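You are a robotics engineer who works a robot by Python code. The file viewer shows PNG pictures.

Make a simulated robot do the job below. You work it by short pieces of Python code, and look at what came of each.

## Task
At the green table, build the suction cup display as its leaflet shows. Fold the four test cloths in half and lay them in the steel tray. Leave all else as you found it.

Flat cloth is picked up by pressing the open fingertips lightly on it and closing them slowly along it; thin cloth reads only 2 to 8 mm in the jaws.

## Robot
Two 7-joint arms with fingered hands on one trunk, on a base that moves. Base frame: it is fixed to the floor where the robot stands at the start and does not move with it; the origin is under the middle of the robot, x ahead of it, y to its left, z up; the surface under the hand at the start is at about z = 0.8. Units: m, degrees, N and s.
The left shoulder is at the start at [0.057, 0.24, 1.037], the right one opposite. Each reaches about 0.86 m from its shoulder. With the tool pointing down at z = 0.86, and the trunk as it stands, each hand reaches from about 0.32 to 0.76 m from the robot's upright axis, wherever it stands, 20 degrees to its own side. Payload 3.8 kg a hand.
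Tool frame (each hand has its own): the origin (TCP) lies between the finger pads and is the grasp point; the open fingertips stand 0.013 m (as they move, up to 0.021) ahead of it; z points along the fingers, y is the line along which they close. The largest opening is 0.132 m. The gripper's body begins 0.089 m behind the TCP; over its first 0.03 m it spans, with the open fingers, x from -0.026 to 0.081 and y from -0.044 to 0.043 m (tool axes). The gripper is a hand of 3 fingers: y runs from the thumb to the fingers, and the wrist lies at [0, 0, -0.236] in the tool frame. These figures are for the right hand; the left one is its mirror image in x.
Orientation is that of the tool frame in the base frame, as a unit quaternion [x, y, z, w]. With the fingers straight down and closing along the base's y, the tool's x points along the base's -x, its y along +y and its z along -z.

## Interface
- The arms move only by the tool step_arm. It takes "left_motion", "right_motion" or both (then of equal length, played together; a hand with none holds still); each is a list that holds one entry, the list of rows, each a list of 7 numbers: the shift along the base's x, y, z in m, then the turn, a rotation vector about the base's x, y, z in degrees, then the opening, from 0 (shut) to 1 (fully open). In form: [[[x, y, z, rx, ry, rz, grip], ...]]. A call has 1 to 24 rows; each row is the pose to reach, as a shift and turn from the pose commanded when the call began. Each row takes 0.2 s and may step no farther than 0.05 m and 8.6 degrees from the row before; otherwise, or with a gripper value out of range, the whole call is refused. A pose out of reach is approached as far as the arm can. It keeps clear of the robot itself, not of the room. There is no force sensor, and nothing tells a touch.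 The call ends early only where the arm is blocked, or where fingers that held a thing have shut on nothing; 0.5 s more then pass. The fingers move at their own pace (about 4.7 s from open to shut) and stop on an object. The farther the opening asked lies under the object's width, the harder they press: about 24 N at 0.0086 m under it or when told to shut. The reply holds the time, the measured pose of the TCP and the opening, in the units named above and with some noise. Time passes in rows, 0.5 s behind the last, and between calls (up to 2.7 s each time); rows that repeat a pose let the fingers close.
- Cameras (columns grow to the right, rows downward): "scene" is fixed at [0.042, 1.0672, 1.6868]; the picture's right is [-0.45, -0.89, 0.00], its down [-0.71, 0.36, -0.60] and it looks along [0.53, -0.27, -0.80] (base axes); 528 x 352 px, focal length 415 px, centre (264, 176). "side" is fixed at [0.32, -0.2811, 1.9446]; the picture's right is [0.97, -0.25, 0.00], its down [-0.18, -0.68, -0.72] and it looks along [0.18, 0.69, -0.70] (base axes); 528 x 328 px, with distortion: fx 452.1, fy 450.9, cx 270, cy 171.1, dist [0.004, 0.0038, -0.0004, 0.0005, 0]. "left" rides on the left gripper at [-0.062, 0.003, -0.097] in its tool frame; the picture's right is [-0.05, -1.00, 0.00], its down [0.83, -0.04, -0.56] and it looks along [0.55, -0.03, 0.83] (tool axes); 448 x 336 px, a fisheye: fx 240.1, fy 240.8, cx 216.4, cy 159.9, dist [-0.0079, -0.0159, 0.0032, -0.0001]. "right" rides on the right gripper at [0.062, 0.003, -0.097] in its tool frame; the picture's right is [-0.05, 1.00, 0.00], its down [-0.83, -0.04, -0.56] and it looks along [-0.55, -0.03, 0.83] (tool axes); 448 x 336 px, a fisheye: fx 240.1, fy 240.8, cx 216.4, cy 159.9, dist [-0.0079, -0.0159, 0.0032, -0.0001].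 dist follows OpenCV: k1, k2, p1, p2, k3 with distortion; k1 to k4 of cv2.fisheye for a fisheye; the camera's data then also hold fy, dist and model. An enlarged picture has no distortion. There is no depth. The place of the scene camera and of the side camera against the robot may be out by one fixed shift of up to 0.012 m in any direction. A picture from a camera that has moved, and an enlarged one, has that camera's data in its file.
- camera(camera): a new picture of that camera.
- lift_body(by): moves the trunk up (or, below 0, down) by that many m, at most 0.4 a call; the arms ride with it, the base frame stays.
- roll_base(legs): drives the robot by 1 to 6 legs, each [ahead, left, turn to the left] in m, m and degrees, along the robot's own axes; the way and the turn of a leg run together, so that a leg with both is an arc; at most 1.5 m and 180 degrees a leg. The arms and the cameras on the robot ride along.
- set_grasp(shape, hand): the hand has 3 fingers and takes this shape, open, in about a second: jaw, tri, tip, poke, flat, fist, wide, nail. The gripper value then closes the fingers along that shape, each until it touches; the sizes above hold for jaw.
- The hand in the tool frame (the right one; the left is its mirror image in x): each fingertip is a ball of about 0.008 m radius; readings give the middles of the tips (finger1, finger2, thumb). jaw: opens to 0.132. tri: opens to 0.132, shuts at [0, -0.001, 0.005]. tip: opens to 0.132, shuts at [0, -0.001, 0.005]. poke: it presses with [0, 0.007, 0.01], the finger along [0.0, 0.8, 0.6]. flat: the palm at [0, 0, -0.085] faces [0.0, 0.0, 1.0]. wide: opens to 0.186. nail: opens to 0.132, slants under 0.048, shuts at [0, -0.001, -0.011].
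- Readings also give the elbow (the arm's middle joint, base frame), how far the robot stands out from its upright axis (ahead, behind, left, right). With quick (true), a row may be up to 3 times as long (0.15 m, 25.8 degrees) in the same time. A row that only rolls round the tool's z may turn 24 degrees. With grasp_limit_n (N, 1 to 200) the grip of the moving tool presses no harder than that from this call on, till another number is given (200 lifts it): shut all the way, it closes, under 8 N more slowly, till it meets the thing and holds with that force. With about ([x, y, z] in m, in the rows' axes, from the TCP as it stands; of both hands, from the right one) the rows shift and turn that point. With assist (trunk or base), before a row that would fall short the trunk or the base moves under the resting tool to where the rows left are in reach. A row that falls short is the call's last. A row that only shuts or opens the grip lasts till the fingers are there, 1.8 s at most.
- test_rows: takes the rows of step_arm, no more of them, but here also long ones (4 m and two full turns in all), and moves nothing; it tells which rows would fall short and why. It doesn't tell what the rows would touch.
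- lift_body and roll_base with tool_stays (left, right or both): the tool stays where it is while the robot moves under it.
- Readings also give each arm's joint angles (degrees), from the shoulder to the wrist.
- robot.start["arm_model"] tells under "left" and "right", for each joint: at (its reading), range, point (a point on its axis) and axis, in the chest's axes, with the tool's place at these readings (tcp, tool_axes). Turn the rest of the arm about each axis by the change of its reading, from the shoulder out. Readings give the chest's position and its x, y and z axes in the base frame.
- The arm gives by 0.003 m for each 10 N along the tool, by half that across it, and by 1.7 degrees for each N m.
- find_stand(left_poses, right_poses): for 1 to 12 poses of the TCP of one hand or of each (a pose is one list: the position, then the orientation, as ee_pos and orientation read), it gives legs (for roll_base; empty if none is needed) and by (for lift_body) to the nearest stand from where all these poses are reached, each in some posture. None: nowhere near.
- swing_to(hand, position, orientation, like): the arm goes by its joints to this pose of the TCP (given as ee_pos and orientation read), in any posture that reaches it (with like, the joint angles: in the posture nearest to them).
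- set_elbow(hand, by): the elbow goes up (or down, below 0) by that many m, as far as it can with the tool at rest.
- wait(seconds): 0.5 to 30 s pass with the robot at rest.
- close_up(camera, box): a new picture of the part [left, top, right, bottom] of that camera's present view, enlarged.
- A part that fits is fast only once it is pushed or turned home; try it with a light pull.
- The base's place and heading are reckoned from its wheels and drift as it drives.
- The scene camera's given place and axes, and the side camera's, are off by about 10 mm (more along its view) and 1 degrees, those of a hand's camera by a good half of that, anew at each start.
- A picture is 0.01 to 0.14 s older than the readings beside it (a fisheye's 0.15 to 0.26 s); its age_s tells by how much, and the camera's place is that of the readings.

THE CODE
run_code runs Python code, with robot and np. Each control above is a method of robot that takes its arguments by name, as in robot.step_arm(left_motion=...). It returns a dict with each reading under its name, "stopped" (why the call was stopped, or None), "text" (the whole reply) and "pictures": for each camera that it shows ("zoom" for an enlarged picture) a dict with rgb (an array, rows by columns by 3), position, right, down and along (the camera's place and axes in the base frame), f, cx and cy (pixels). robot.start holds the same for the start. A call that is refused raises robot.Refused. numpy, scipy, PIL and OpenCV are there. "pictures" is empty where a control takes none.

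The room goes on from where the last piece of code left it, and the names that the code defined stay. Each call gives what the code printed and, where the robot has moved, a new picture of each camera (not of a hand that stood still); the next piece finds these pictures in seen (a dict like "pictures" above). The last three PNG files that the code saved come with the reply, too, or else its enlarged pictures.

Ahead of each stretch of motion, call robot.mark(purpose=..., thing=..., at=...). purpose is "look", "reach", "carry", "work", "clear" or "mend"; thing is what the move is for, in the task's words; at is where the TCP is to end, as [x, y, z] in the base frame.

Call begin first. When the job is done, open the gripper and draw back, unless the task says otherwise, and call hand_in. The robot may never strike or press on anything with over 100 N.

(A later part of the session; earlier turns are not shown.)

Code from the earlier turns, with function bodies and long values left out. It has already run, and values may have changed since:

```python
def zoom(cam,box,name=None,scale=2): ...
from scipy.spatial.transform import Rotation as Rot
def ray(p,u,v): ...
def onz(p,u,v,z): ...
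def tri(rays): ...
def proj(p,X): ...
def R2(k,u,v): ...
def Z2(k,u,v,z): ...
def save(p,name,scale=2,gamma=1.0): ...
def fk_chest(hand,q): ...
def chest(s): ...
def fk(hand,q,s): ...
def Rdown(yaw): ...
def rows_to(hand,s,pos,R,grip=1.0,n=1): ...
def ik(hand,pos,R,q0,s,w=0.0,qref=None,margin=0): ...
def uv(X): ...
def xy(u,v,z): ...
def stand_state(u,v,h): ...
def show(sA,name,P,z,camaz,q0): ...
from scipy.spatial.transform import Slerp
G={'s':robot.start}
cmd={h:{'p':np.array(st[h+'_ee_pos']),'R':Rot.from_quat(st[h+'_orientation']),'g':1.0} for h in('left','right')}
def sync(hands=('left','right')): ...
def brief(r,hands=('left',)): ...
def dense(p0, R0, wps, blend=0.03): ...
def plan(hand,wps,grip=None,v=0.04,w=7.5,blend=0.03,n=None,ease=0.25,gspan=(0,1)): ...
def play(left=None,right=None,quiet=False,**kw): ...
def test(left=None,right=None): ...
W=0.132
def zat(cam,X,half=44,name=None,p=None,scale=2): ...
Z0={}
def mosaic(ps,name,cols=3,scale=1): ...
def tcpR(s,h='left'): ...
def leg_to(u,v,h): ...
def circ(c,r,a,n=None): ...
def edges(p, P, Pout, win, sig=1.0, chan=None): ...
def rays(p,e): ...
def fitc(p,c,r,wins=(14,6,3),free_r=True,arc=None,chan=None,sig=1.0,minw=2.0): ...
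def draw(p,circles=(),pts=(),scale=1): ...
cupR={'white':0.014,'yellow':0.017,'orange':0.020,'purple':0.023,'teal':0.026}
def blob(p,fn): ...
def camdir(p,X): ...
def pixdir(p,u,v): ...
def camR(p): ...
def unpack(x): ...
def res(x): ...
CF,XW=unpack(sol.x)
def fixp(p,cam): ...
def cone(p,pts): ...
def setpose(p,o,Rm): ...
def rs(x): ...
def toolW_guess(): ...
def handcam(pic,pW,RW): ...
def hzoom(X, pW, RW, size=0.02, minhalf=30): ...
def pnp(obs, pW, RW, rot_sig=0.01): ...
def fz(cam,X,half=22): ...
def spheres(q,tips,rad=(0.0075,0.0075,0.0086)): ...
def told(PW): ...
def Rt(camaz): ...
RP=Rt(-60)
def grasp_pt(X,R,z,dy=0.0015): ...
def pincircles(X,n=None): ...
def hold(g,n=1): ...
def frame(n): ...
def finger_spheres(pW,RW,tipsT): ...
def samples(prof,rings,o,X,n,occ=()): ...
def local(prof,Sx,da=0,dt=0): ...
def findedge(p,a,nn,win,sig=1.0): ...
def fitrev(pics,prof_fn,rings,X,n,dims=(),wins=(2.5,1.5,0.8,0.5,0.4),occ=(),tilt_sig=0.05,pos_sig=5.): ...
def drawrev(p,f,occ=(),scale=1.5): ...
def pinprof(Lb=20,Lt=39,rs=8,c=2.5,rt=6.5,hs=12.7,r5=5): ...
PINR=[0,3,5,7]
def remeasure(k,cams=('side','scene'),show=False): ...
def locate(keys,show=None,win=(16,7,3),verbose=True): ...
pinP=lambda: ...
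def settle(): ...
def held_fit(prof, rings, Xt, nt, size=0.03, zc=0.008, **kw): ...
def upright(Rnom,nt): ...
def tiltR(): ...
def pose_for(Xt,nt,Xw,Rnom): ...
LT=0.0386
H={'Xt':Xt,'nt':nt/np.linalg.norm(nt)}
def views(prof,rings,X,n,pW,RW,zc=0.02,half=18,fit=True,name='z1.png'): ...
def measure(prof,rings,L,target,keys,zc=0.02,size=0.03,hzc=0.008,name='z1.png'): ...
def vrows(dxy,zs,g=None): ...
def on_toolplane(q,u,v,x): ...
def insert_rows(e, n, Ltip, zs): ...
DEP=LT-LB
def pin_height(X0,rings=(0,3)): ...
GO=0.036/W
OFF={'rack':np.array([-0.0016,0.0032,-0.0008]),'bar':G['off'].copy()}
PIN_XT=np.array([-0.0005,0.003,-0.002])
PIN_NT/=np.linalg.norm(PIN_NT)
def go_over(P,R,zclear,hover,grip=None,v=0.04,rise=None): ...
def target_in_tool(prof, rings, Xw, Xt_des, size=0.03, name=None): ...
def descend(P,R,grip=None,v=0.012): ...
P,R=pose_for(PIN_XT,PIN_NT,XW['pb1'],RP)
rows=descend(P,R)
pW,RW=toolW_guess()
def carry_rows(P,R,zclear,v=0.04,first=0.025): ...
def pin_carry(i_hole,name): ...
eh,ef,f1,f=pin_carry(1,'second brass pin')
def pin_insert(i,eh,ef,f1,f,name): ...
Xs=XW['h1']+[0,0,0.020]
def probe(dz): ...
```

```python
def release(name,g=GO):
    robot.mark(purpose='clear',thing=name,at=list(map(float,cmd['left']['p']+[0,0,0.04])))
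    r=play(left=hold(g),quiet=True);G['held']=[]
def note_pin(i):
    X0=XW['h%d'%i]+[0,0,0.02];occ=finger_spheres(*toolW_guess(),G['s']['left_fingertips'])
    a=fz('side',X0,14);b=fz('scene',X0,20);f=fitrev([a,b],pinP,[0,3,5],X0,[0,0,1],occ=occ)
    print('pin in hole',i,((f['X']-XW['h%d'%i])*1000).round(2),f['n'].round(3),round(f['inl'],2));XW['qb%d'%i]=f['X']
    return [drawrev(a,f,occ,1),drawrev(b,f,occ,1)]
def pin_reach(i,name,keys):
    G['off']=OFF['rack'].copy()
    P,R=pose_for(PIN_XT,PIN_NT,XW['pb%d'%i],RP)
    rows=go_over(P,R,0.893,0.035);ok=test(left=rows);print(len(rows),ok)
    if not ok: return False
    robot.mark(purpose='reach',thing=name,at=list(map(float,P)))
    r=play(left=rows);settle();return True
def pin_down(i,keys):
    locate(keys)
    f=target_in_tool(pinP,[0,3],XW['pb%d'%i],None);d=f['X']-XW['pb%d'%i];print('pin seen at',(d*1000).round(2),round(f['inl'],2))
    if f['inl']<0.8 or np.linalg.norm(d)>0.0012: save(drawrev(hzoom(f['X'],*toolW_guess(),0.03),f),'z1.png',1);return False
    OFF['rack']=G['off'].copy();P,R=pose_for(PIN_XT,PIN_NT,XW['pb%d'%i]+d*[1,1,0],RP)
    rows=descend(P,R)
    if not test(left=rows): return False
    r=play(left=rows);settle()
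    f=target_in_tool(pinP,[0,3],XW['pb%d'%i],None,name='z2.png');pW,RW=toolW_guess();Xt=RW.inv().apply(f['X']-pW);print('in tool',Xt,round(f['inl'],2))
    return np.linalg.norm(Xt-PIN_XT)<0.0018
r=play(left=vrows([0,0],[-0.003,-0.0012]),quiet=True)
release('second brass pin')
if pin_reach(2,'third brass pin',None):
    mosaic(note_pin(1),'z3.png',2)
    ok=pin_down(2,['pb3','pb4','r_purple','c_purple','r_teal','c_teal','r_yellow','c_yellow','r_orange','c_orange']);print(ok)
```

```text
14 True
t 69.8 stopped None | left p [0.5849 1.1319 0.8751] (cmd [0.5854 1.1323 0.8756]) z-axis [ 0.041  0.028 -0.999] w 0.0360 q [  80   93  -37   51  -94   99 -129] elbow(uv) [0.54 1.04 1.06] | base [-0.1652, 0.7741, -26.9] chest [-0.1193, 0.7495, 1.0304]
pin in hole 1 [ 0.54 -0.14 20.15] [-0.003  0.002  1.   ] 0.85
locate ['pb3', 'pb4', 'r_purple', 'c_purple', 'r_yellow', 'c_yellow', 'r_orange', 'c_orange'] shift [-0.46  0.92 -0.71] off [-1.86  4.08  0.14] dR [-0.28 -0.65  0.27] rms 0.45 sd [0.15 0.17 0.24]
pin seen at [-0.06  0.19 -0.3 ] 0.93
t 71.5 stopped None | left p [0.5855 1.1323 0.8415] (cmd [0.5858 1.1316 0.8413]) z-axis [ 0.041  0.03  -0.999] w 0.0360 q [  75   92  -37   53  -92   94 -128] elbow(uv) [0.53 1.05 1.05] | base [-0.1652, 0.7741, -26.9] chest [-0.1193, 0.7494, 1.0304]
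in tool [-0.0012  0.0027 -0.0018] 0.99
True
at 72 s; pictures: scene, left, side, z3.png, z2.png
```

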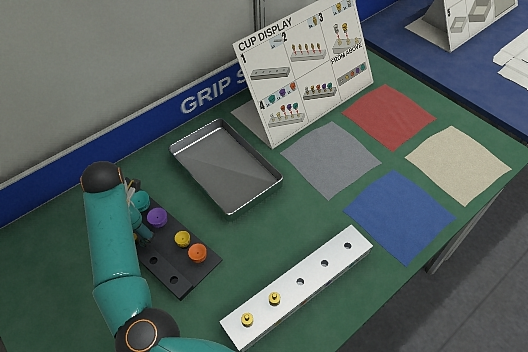

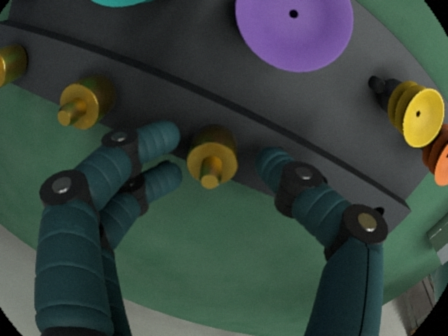

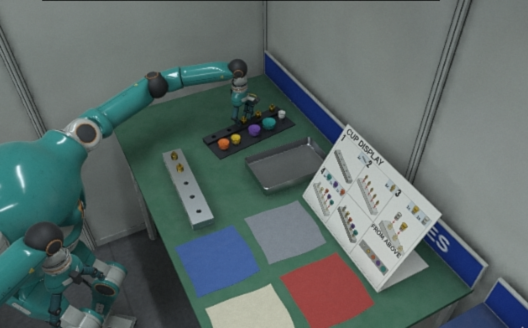

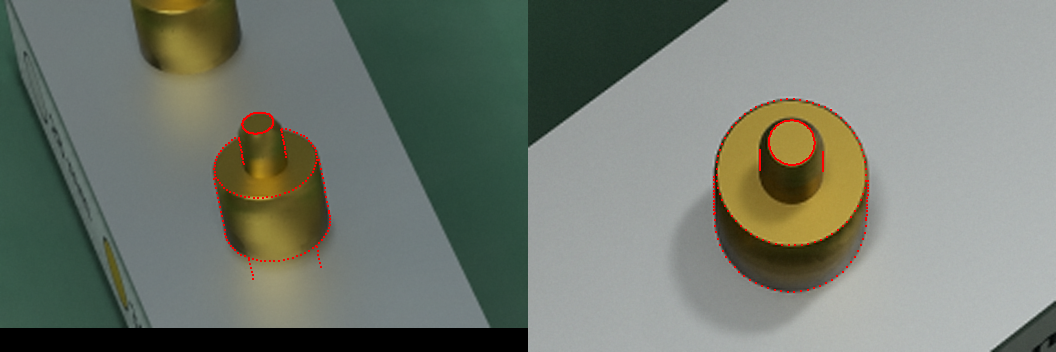

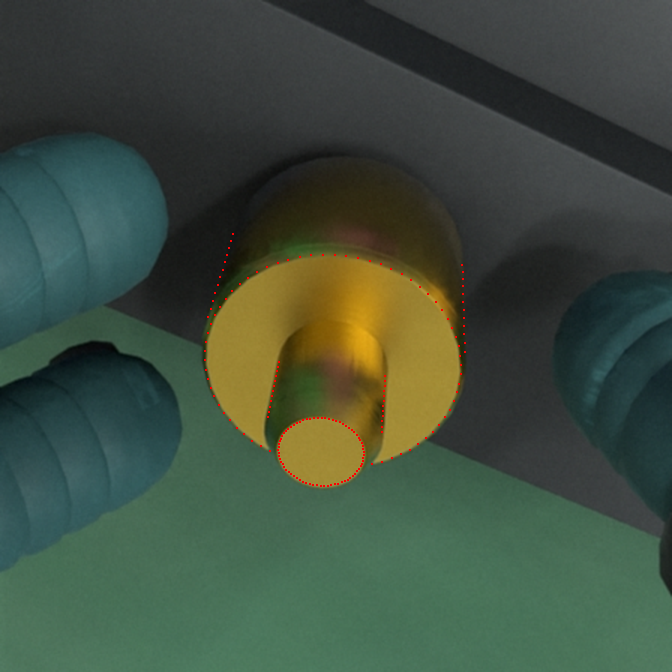

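```python
eh,ef,f1,f=pin_carry(2,'third brass pin')
```

```text
grip 0.0162
held [-0.0015  0.0022 -0.0022] [-0.0404  0.0528 -0.9978] 0.9840425531914894
17 True
t 77.3 stopped None | left p [0.3198 0.8451 0.8785] (cmd [0.3201 0.8448 0.8786]) z-axis [ 0.051  0.013 -0.999] w 0.0165 q [ 82  92 -32 131 -78 100 -46] elbow(uv) [0.54 1.04 1.06] | base [-0.1652, 0.7741, -26.9] chest [-0.1191, 0.7495, 1.0295]
locate ['h3'] shift [-0.42  0.19  0.05] off [-3.01  1.17 -0.25] dR [-0.28 -0.65  0.27] rms 0.00 sd [ 3.77  3.27 19.37]
in tool [-0.0017  0.003  -0.0026] [-0.0586  0.0627 -0.9963] 0.93
hand : tip-target [-0.66  1.14  8.68] [ 0.023 -0.008  1.   ]
fixed: tip-target [-0.43  0.96  8.86] [0.031 0.001 1.   ] 0.77 313
at 78 s; pictures: scene, left, side, z1.png
```

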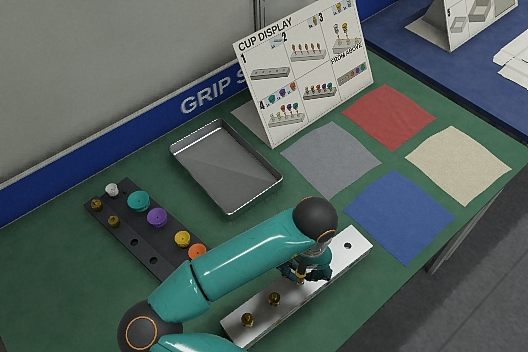

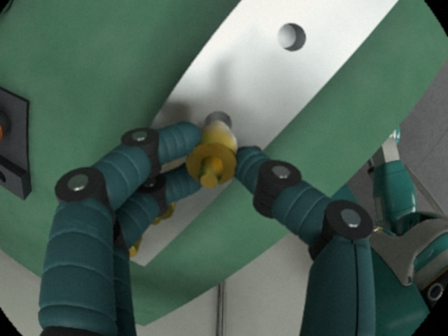

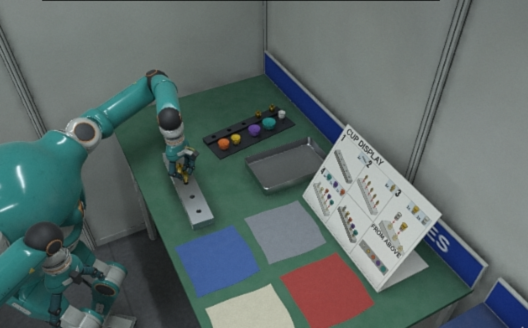

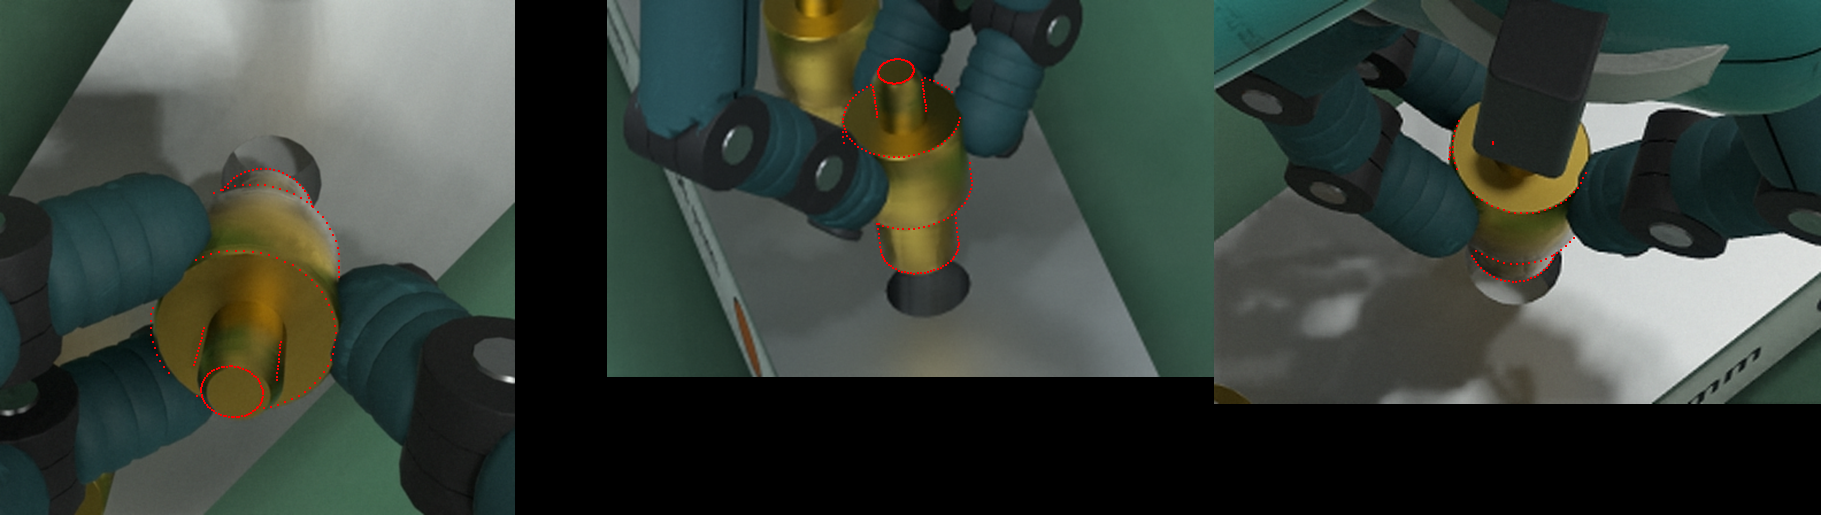

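```python
pin_insert(2,eh,ef,f1,f,'third brass pin')
Xs=XW['h2']+[0,0,0.020];h=pin_height(Xs);print(h)
if abs(h-0.854)<0.001:
    release('third brass pin')
    bx,by,bh=G['s']['robot x, y, heading'];SA=(uv([bx,by,0])[0],uv([bx,by,0])[1],bh-13.3);SB=(SA[0]+0.135,SA[1],SA[2])
    s2=stand_state(*SB)
    for nm,X,z,az in(('h3',XW['h3'],0.843,-60),('h4',XW['h4'],0.843,-60),('pb4',XW['pb4'],0.84,-60),('pb4',XW['pb4'],0.9,-60),('white',XW['r_white'],0.825,8),('white',XW['r_white'],0.9,8),('h4 cup',XW['h4'],0.88,-82),('h3 cup',XW['h3'],0.88,-82)):
        q,e1,e2=ik('left',told([X[0],X[1],z]),Rt(az),G['s']['left_joint angles'],s2,w=0.02);print(nm,q.round(0),round(e1,2))
```

```text
t 79.7 stopped None | left p [0.3199 0.844  0.8514] (cmd [0.3196 0.8439 0.8505]) z-axis [ 0.083  0.005 -0.997] w 0.0168 q [ 78  92 -33 134 -84  96 -45] elbow(uv) [0.54 1.04 1.05] | base [-0.1652, 0.7741, -26.9] chest [-0.119, 0.7494, 1.0294]
0.854466806350622
h3 [ 96.  63. -46. 140. -82. 104. -12.] 0.01
h4 [101.  52. -51. 127. -87. 107. -13.] 0.01
pb4 [  83.   88.  -42.   40.  -94.   97. -137.] 0.04
pb4 [  96.   88.  -46.   34. -100.  104. -140.] 0.06
white [  93.   79.  -46.   29. -100.   96.  -70.] 0.06
white [ 111.   76.  -54.   15. -107.  102.  -77.] 0.3
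h4 cup [105.  52. -49. 126. -82. 109. -34.] 0.01
h3 cup [101.  63. -43. 138. -75. 106. -33.] 0.01
at 81 s; pictures: scene, left, side, 341_zoom.png
```

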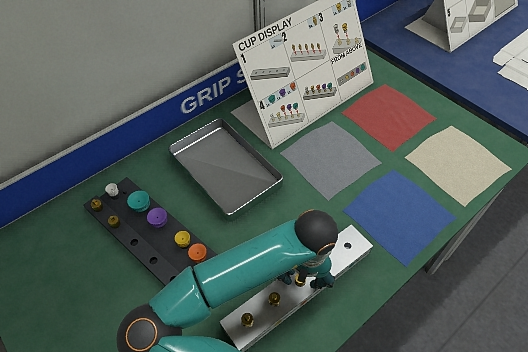

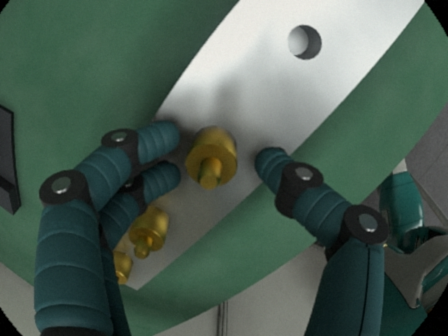

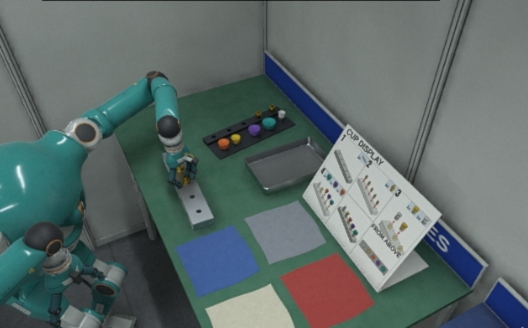

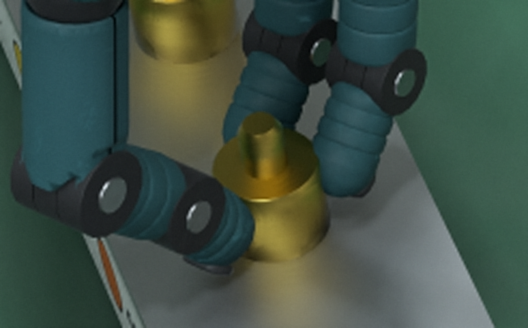

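```python
SB=(SA[0]+0.148,SA[1]+0.025,SA[2])
shift=xy(SB[0]-SA[0],SB[1]-SA[1],0)
G['off']=OFF['rack'].copy()
P,R=pose_for(PIN_XT,PIN_NT,XW['pb3'],RP)
c=cmd['left']['p'];Pi=P-shift+[0,0,0.055]
rows=plan('left',[(np.r_[c[:2],0.893],None),((c+Pi)/2*[1,1,0]+[0,0,0.908],R),(Pi,R)],v=0.04,blend=0.015)
print(len(rows),test(left=rows))
robot.mark(purpose='reach',thing='fourth brass pin',at=list(map(float,P)))
r=play(left=rows)
leg=leg_to(*SB);leg[2]=0.0
r=robot.roll_base(legs=[leg]);G['s']=r;settle();sync();brief(G['s']);print(uv(G['s']['robot x, y, heading']))
mosaic(note_pin(2),'z3.png',2)
pW,RW=locate(['pb3','pb4','r_purple','c_purple','r_teal','c_teal','r_white','c_white','r_yellow','c_yellow'],show='z1.png')
```

```text
12 True
t 84.0 stopped None | left p [0.5126 1.0989 0.8962] (cmd [0.5128 1.0982 0.8962]) z-axis [ 0.039  0.029 -0.999] w 0.0351 q [  65  111  -36   80  -74   89 -114] elbow(uv) [0.49 1.1  1.12] | base [-0.1652, 0.7741, -26.9] chest [-0.1192, 0.7494, 1.0295]
t 86.5 stopped None | left p [0.6528 1.156  0.8959] (cmd [0.6528 1.156  0.8959]) z-axis [ 0.039  0.029 -0.999] w 0.0351 q [  65  111  -36   80  -74   89 -114] elbow(uv) [0.64 1.13 1.12] | base [-0.0225, 0.8342, -27.0] chest [0.0209, 0.8077, 1.0296]
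[  0.17    0.817 -27.   ]
pin in hole 2 [ 0.43 -0.01 20.11] [-0.003  0.002  1.   ] 0.87
skip pb3
locate ['pb4', 'r_purple', 'c_purple', 'r_teal', 'c_teal', 'r_yellow', 'c_yellow'] shift [-1.16 -0.81  0.03] off [-3.01  3.27  0.17] dR [-0.3  -0.6   0.34] rms 0.26 sd [0.2  0.24 0.33]
at 86 s; pictures: scene, right, left, side, z3.png, z1.png
```

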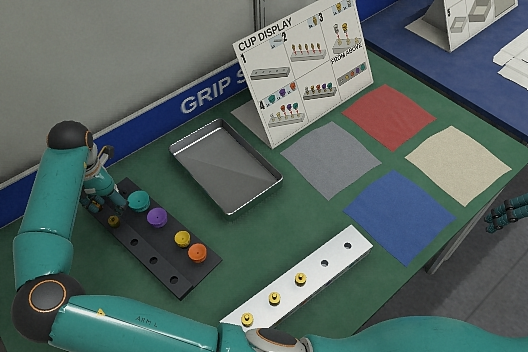

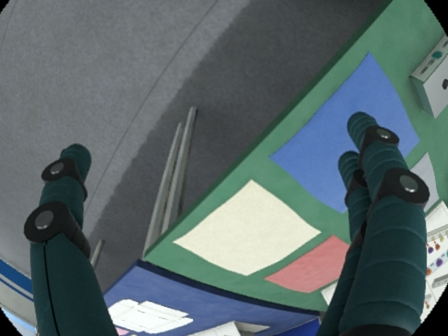

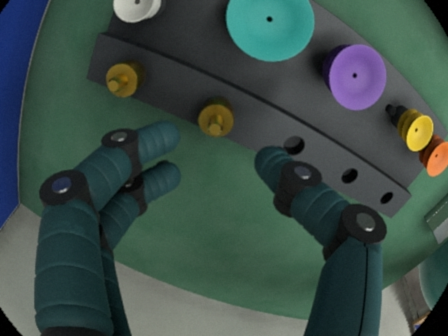

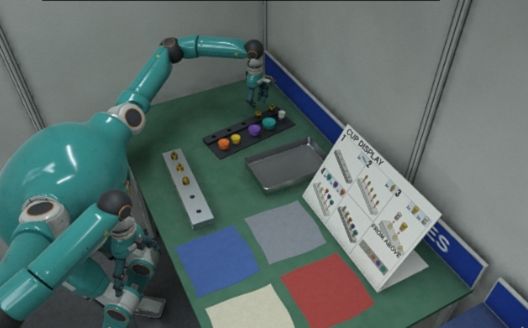

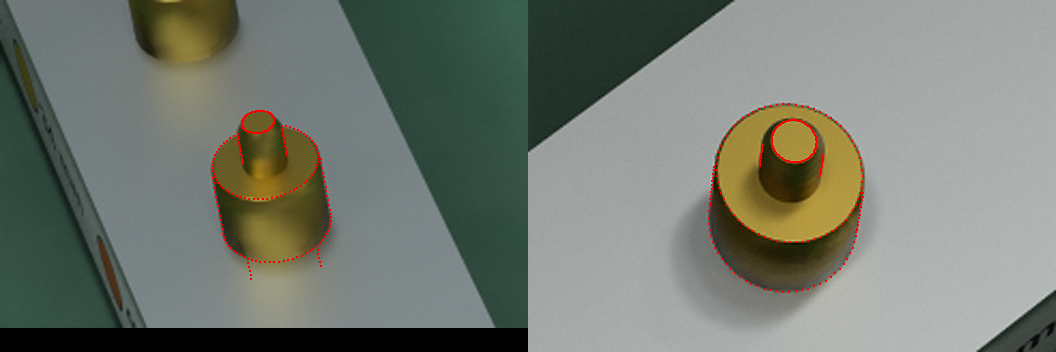

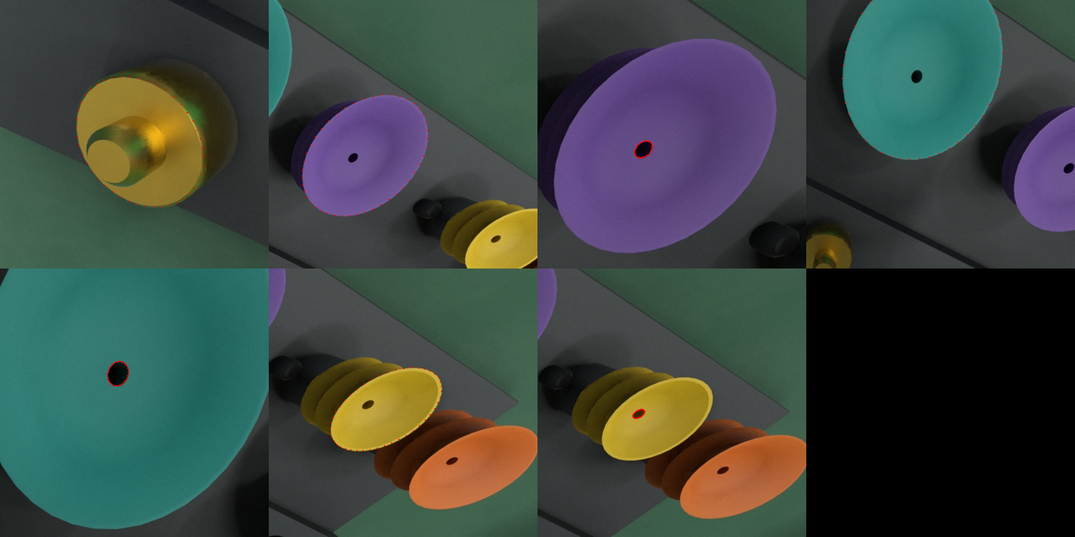

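```python
OFF['bar']=OFF['bar']+np.array([-0.0016,0.0,0.0])
ok=pin_down(3,['pb3','pb4','r_purple','c_purple','r_teal','c_teal','r_yellow','c_yellow']);print(ok)
if ok: eh,ef,f1,f=pin_carry(3,'fourth brass pin')
```

```text
skip pb3
locate ['pb4', 'r_purple', 'c_purple', 'r_teal', 'c_teal', 'r_yellow', 'c_yellow'] shift [0.03 0.02 0.  ] off [-2.98  3.29  0.17] dR [-0.31 -0.57  0.35] rms 0.25 sd [0.2  0.24 0.33]
pin seen at [-0.01  0.28 -0.47] 0.96
t 88.1 stopped None | left p [0.652  1.1575 0.8411] (cmd [0.6522 1.1577 0.8412]) z-axis [ 0.039  0.029 -0.999] w 0.0351 q [  60  111  -41   83  -73   80 -113] elbow(uv) [0.64 1.13 1.11] | base [-0.0225, 0.8342, -27.0] chest [0.0209, 0.8076, 1.0296]
in tool [-0.0009  0.0032 -0.0015] 0.99
True
grip 0.0136
held [-0.0012  0.0034 -0.002 ] [-0.0315  0.055  -0.998 ] 0.967741935483871
20 True
t 94.5 stopped None | left p [0.3336 0.7739 0.8783] (cmd [0.3335 0.7747 0.8786]) z-axis [ 0.05   0.02  -0.999] w 0.0136 q [114  61 -58 137 -76 100  -7] elbow(uv) [0.71 0.87 1.07] | base [-0.0225, 0.8342, -27.0] chest [0.0209, 0.8076, 1.0299]
locate ['h4'] shift [-0.05  0.52 -0.07] off [-4.67  1.69 -0.31] dR [-0.31 -0.57  0.35] rms 0.00 sd [ 3.8   2.95 19.42]
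in tool [-0.0013  0.0037 -0.0021] [-0.039   0.0662 -0.997 ] 0.93
hand : tip-target [-0.07 -0.14  8.17] [0.015 0.002 1.   ]
fixed: tip-target [-0.02 -0.5   7.68] [0.028 0.009 1.   ] 0.87 411
at 95 s; pictures: scene, left, side, z2.png, z1.png
```

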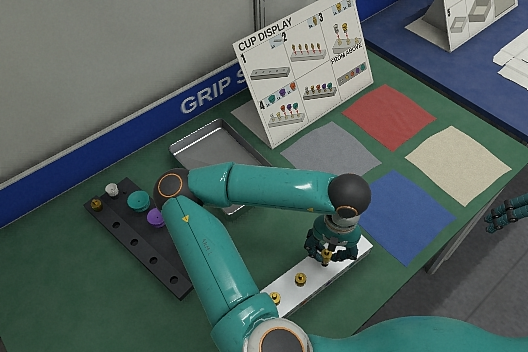

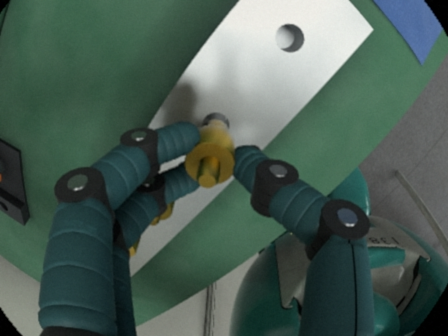

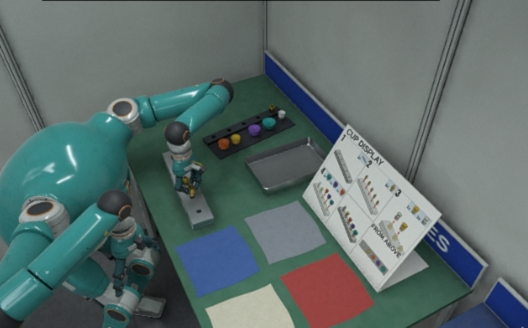

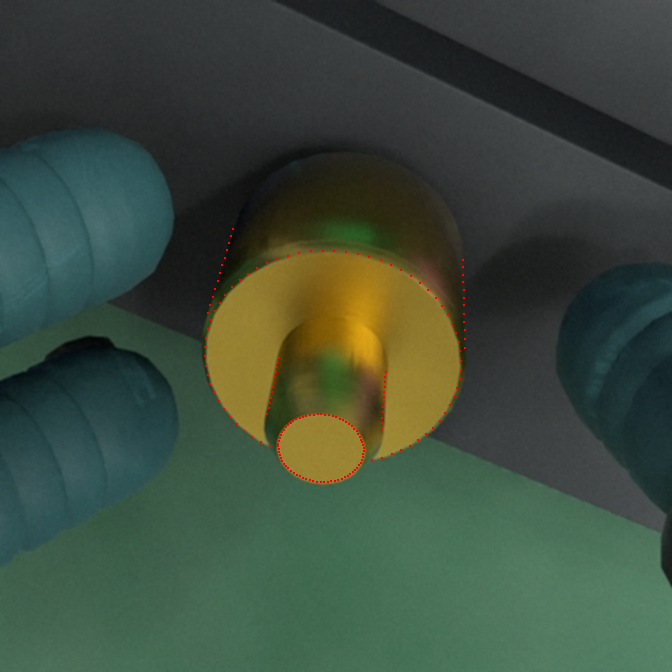

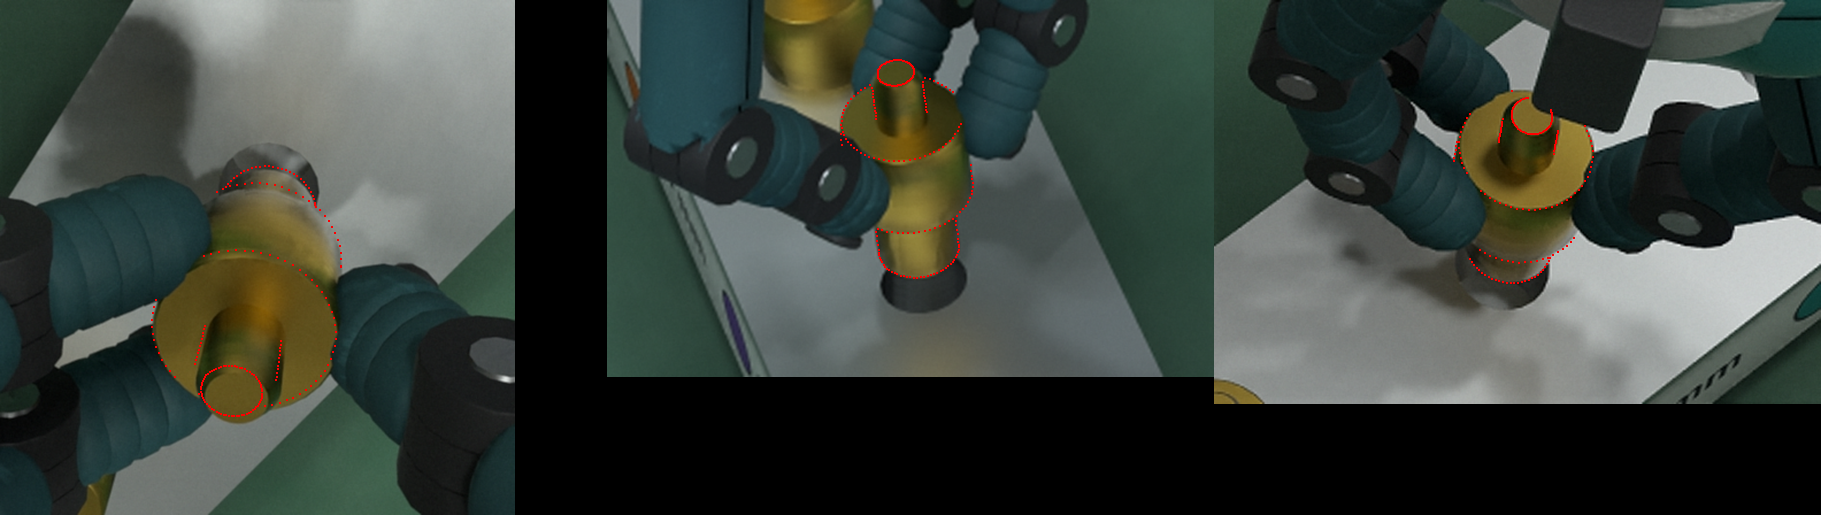

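```python
if pin_insert(3,eh,ef,f1,f,'fourth brass pin'):
    Xs=XW['h3']+[0,0,0.020];h=pin_height(Xs);print(h)
    if abs(h-0.854)<0.0012:
        release('fourth brass pin')
        if pin_reach(4,'fifth brass pin',None):
            mosaic(note_pin(3),'z3.png',2)
            ok=pin_down(4,['r_purple','c_purple','r_teal','c_teal','r_white','c_white']);print(ok)
```

```text
t 96.9 stopped None | left p [0.3329 0.7745 0.8522] (cmd [0.3327 0.7748 0.8514]) z-axis [ 0.074  0.029 -0.997] w 0.0139 q [111  59 -60 139 -82 100  -5] elbow(uv) [0.71 0.87 1.05] | base [-0.0225, 0.8342, -27.0] chest [0.0209, 0.8076, 1.0298]
0.8547354639141211
21 True
t 102.5 stopped None | left p [0.7168 1.1825 0.8759] (cmd [0.7173 1.1828 0.8762]) z-axis [ 0.042  0.032 -0.999] w 0.0357 q [  91   98  -58   57  -84   93 -126] elbow(uv) [0.68 1.08 1.08] | base [-0.0225, 0.8342, -27.0] chest [0.0209, 0.8076, 1.0296]
pin in hole 3 [ 0.22  0.57 20.08] [-0.003  0.001  1.   ] 0.89
locate ['r_purple', 'c_purple', 'r_teal', 'c_teal', 'r_white', 'c_white'] shift [-0.41  1.14 -0.55] off [-3.4   4.43 -0.38] dR [-0.31 -0.55  0.37] rms 0.35 sd [0.17 0.17 0.52]
pin seen at [-0.15  0.24 -0.94] 0.9
t 104.2 stopped None | left p [0.7172 1.1823 0.8416] (cmd [0.7176 1.1819 0.8417]) z-axis [ 0.043  0.034 -0.999] w 0.0357 q [  86   98  -58   59  -82   88 -125] elbow(uv) [0.68 1.08 1.07] | base [-0.0225, 0.8342, -27.0] chest [0.0209, 0.8077, 1.0296]
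in tool [-0.0011  0.0029 -0.0015] 0.99
True
at 105 s; pictures: scene, left, side, z3.png, z2.png
```

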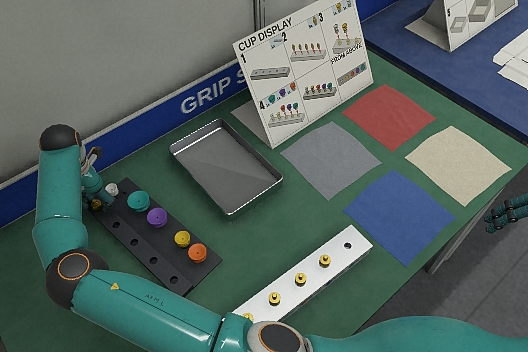

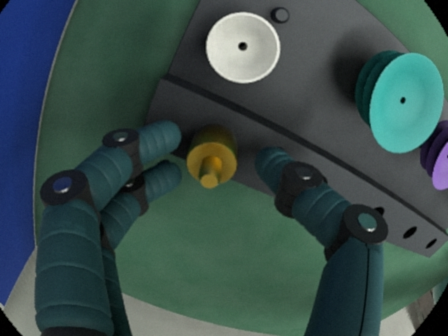

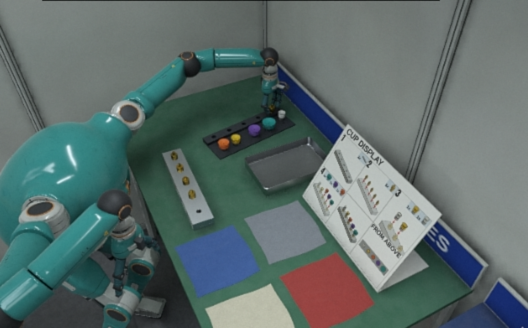

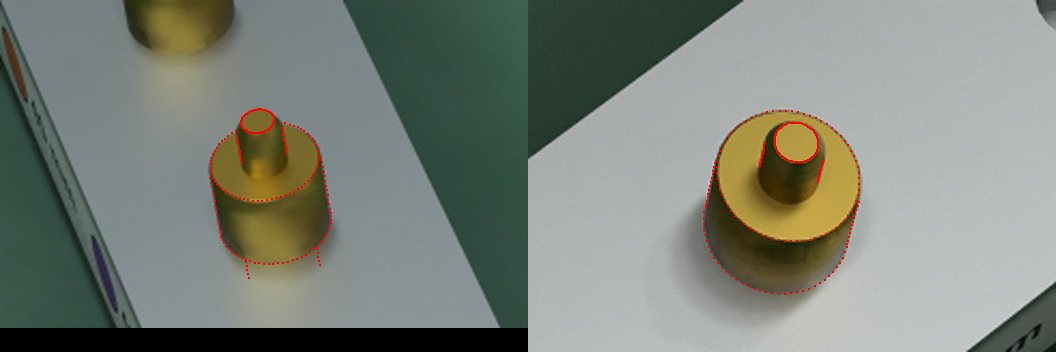

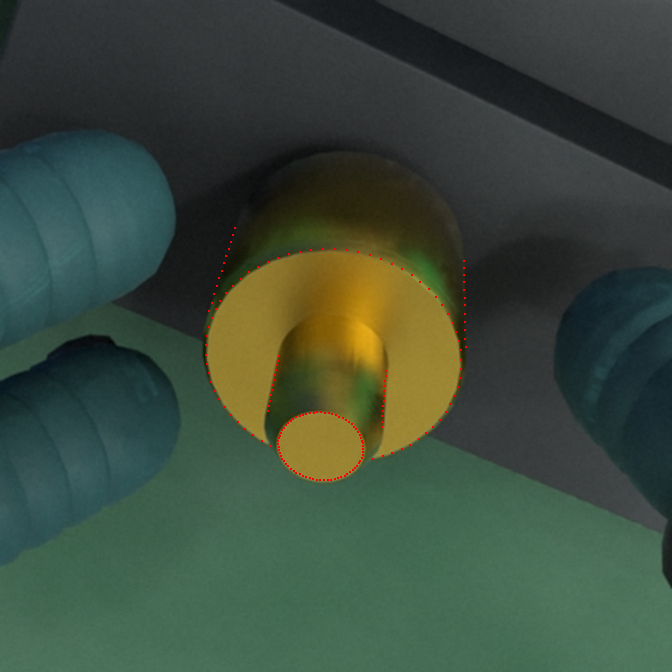

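```python
eh,ef,f1,f=pin_carry(4,'fifth brass pin')
```

```text
grip 0.0159
held [-0.0008  0.0012 -0.0022] [-0.0193  0.0395 -0.999 ] 1.0
23 True
t 111.1 stopped None | left p [0.3479 0.707  0.8786] (cmd [0.3475 0.7064 0.8786]) z-axis [ 0.036  0.022 -0.999] w 0.0159 q [119  52 -64 123 -80  99 -11] elbow(uv) [0.7  0.82 1.07] | base [-0.0225, 0.8342, -27.0] chest [0.0209, 0.8077, 1.03]
numpy/_core/fromnumeric.py:3860: RuntimeWarning: Mean of empty slice.
  return _methods._mean(a, axis=axis, dtype=dtype,
numpy/_core/_methods.py:144: RuntimeWarning: invalid value encountered in scalar divide
  ret = ret.dtype.type(ret / rcount)
locate [] shift [0. 0. 0.] off [-4.67  1.69 -0.31] dR [-0.31 -0.55  0.37] rms nan sd [20. 20. 20.]
in tool [-0.0008  0.0018 -0.0023] [-0.0166  0.054  -0.9984] 0.93
hand : tip-target [0.42 0.35 8.16] [0.006 0.01  1.   ]
fixed: tip-target [ 1.04 -0.29  8.04] [0.021 0.014 1.   ] 0.82 446
at 112 s; pictures: scene, left, side, z1.png
```

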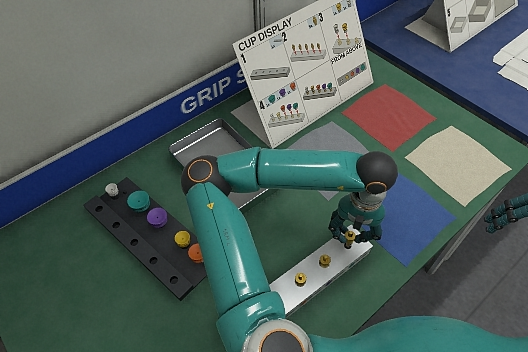

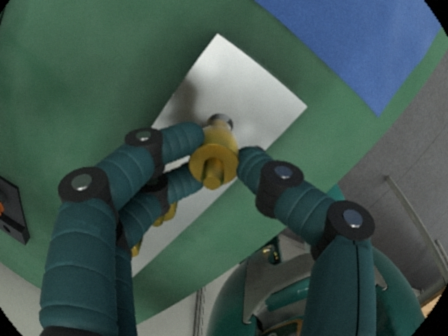

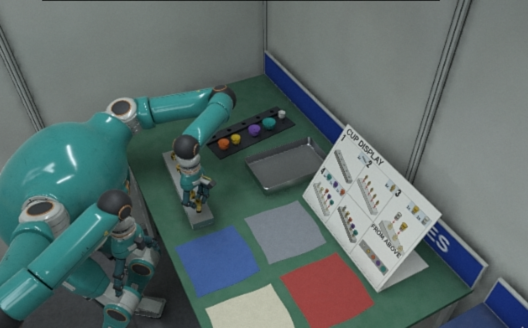

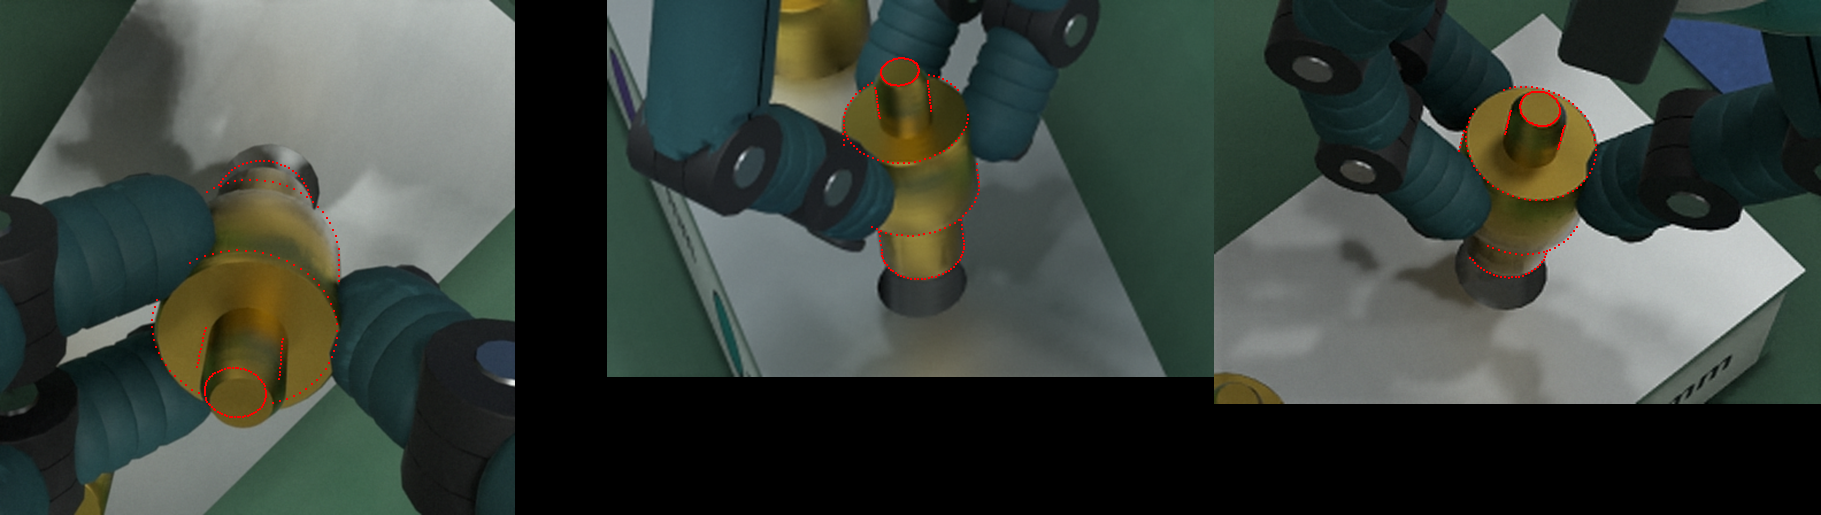

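```python
G['off']=G['off']+(ef-eh)
if pin_insert(4,ef,ef,f1,f,'fifth brass pin'):
    Xs=XW['h4']+[0,0,0.020];h=pin_height(Xs);print(h)
    if abs(h-0.854)<0.0012: release('fifth brass pin')
def cupprof(R,z1=9,z2=16,r1=None,Ht=38,rb=11.5,zb=22):
    r1=0.93*R if r1 is None else r1;rv=0.72*R
    return np.array([(0,R),(-0.6,R-0.01),(-(z1-3),rv),(-z1,r1),(-(z1+z2)/2,rv),(-z2,r1),(-zb+1,max(rb,0.6*R)+0.01),(-zb,rb),(-Ht,rb)])/1000
CD={};ims=[]
for k in cupR:
    Rr=cupR[k]*1000;ps=[fixp(Z0['si_'+k],'si'),fixp(Z0['sc_'+k],'sc')]
    fn=lambda z1,z2,r1,Ht,rb:cupprof(Rr,z1,z2,r1,Ht,rb)
    f=fitrev(ps,fn,[0,3,5,8],XW['r_'+k],[0,0,1],dims=(9,16,0.92*Rr,(XW['r_'+k][2]-0.8047)*1000,11.5),wins=(2.5,2,1.5,0.8,0.5,0.4),tilt_sig=0.01)
    CD[k]=f['dims'];print(k,f['dims'].round(2),(f['X']-XW['r_'+k])*1000,f['n'],round(f['inl'],2))
    ims.append(drawrev(ps[0],f,scale=2)[150:600,300:760])
mosaic(ims,'z1.png',3)
```

```text
t 113.7 stopped None | left p [0.3462 0.7064 0.8523] (cmd [0.346  0.7063 0.8513]) z-axis [ 0.049  0.027 -0.998] w 0.0145 q [116  51 -66 124 -84  98 -10] elbow(uv) [0.7  0.82 1.06] | base [-0.0225, 0.8342, -27.0] chest [0.0207, 0.8076, 1.03]
0.854048985757561
white [ 9.88 17.61 12.81 36.9  11.41] [ 0.0556  0.0056 -0.1186] [ 0.0001 -0.0006  1.    ] 0.89
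yellow [10.51 18.45 15.41 38.75 11.51] [-0.0813 -0.047   0.1797] [ 0.0034 -0.0054  1.    ] 0.9
orange [11.11 19.34 18.05 37.5  11.46] [ 0.2192 -0.0075 -0.5682] [ 0.0007 -0.0025  1.    ] 0.95
purple [11.49 19.91 20.78 38.34 11.46] [-0.0711 -0.0245  0.1501] [ 0.0011 -0.0025  1.    ] 0.96
teal [11.86 20.51 23.54 39.43 11.32] [-0.1874 -0.0363  0.3288] [ 0.0003 -0.0024  1.    ] 0.92
at 115 s; pictures: scene, left, side, z1.png
```

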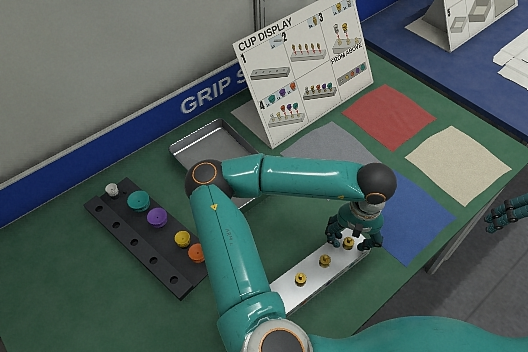

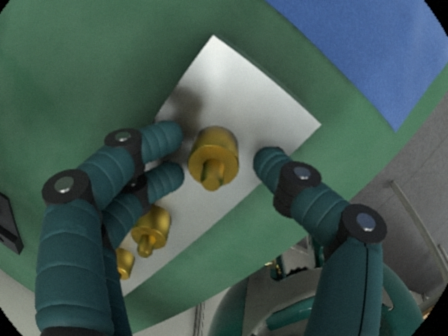

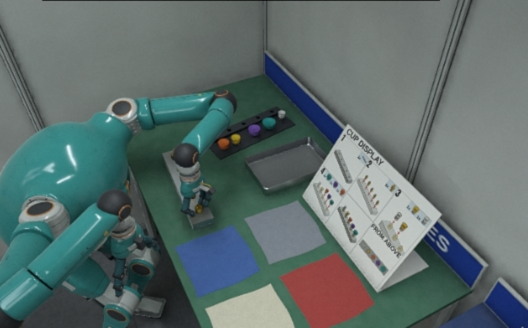

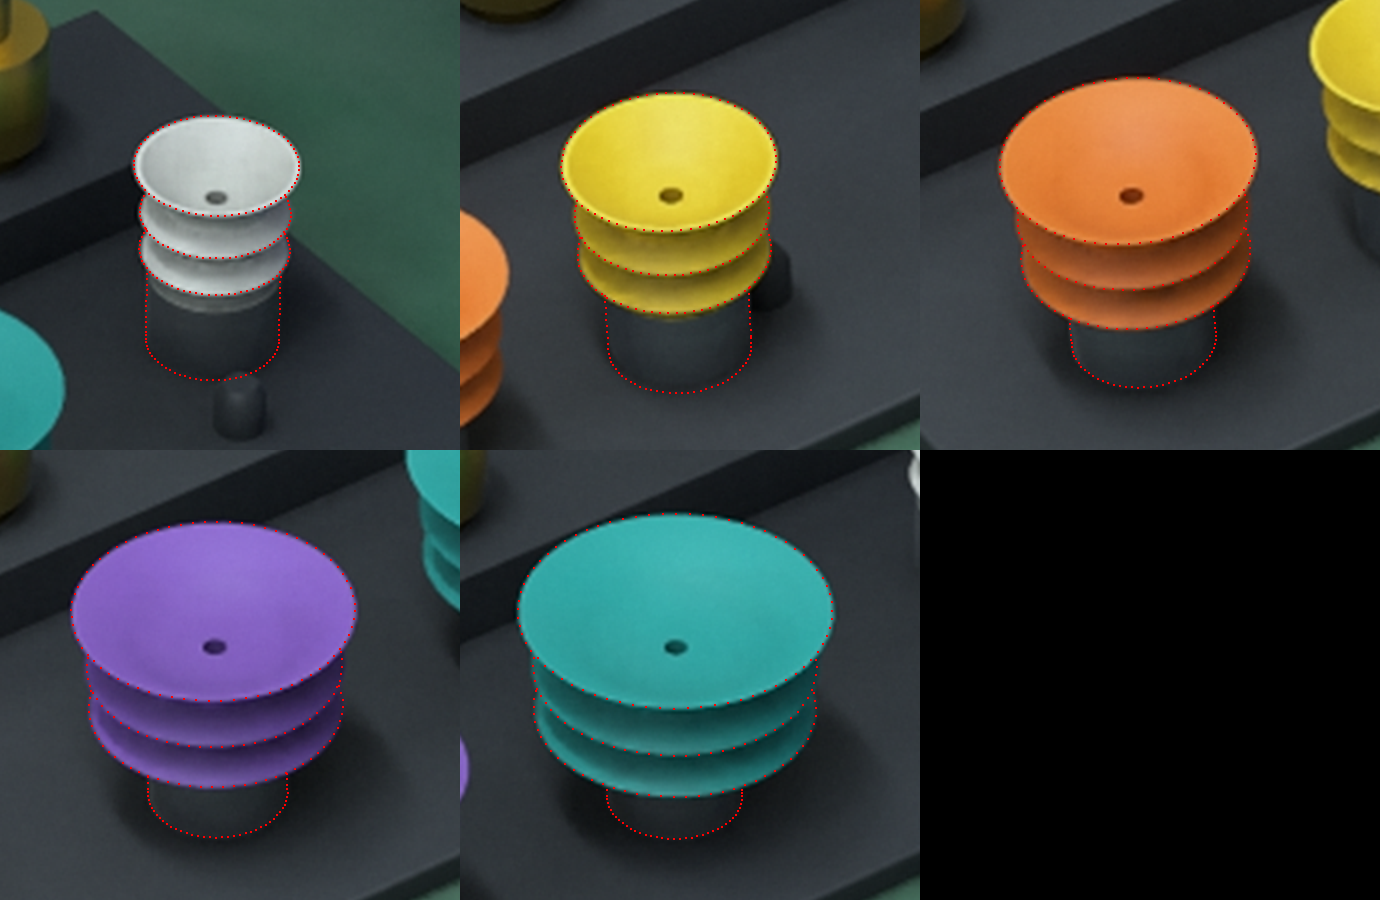

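```python
XW['r_orange']=XW['r_orange']+[0.0002,0,-0.0005];XW['r_teal']=XW['r_teal']+[-0.0002,0,0.0003];XW['r_purple']=XW['r_purple']+[0,0,0.0001];XW['r_yellow']=XW['r_yellow']+[0,0,0.0001]
CH={k:XW['r_'+k][2]-0.8047 for k in cupR};print(CH)
def cupP(k): d=CD[k];return (lambda:cupprof(cupR[k]*1000,d[0],d[1],d[2],CH[k]*1000-0.7,11.45))
CUPR=[0,3,5,8]
def cup_nom(k):
    d=CD[k];zv=(d[0]+d[1])/2/1000;rr=d[2]/1000
    dy=(rr+0.0086-np.sqrt((rr+0.0075)**2-0.012**2))/2
    sep=rr+0.0086+np.sqrt((rr+0.0075)**2-0.012**2)
    nt=np.array([-0.01,0.0016/sep,-1]);nt/=np.linalg.norm(nt)
    return np.array([-0.0003,dy,0.0042])+nt*zv,nt
for k in cupR: print(k,cup_nom(k))
def cup_reach(k,az,gopen,zclear):
    G['off']=OFF['rack'].copy();Xt,nt=cup_nom(k)
    P,R=pose_for(Xt,nt,XW['r_'+k],Rt(az))
    rows=go_over(P,R,zclear,0.042,grip=gopen/W);ok=len(rows)<=24 and test(left=rows);print(len(rows),ok)
    if not ok: return False
    robot.mark(purpose='reach',thing=k+' suction cup',at=list(map(float,P)))
    r=play(left=rows);settle();return True
def cup_down(k,az,keys):
    locate(keys);Xt,nt=cup_nom(k)
    f=target_in_tool(cupP(k),[0],XW['r_'+k],None,size=cupR[k]*1.8,name='z1.png');d=f['X']-XW['r_'+k];print('cup seen at',(d*1000).round(2),round(f['inl'],2))
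    if f['inl']<0.7 or np.linalg.norm(d)>0.0015: return False
    OFF['rack']=G['off'].copy();P,R=pose_for(Xt,nt,XW['r_'+k]+d*[1,1,0],Rt(az))
    rows=descend(P,R)
    if not test(left=rows): return False
    r=play(left=rows);settle()
    f=target_in_tool(cupP(k),[0],XW['r_'+k],None,size=cupR[k]*1.8,name='z2.png');pW,RW=toolW_guess();X2=RW.inv().apply(f['X']-pW);print('in tool',X2,'want',Xt,round(f['inl'],2))
    return np.linalg.norm(X2-Xt)<0.0018
if cup_reach('white',-30,0.033,0.893):
    mosaic(note_pin(4),'z3.png',2)
    locate(['r_purple','c_purple','r_teal','c_teal','r_white','c_white'])
```

```text
{'white': np.float64(0.0372559119789313), 'yellow': np.float64(0.03828973597966623), 'orange': np.float64(0.039186165930172434), 'purple': np.float64(0.039881779576275145), 'teal': np.float64(0.040720960114564275)}
white (array([-0.0004,  0.0031, -0.0095]), array([-0.01  ,  0.0423, -0.9991]))
yellow (array([-0.0004,  0.0028, -0.0103]), array([-0.01  ,  0.0367, -0.9993]))
orange (array([-0.0005,  0.0025, -0.011 ]), array([-0.01  ,  0.0325, -0.9994]))
purple (array([-0.0005,  0.0023, -0.0115]), array([-0.01  ,  0.0291, -0.9995]))
teal (array([-0.0005,  0.0022, -0.012 ]), array([-0.01  ,  0.0263, -0.9996]))
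22 True
t 119.7 stopped None | left p [0.7485 1.1359 0.8752] (cmd [0.7485 1.1358 0.8747]) z-axis [ 0.011  0.049 -0.999] w 0.0339 q [102  86 -63  45 -90  97 -97] elbow(uv) [0.7  1.02 1.07] | base [-0.0225, 0.8342, -27.0] chest [0.0209, 0.8078, 1.0306]
pin in hole 4 [ 0.54 -0.16 20.09] [-0.     0.002  1.   ] 0.85
locate ['r_white', 'c_white'] shift [ 1.54 -0.05  3.8 ] off [-1.86  4.38  3.42] dR [-0.3  -0.56  0.37] rms 0.13 sd [4.59 1.6  9.83]
at 120 s; pictures: scene, left, side, z3.png
```

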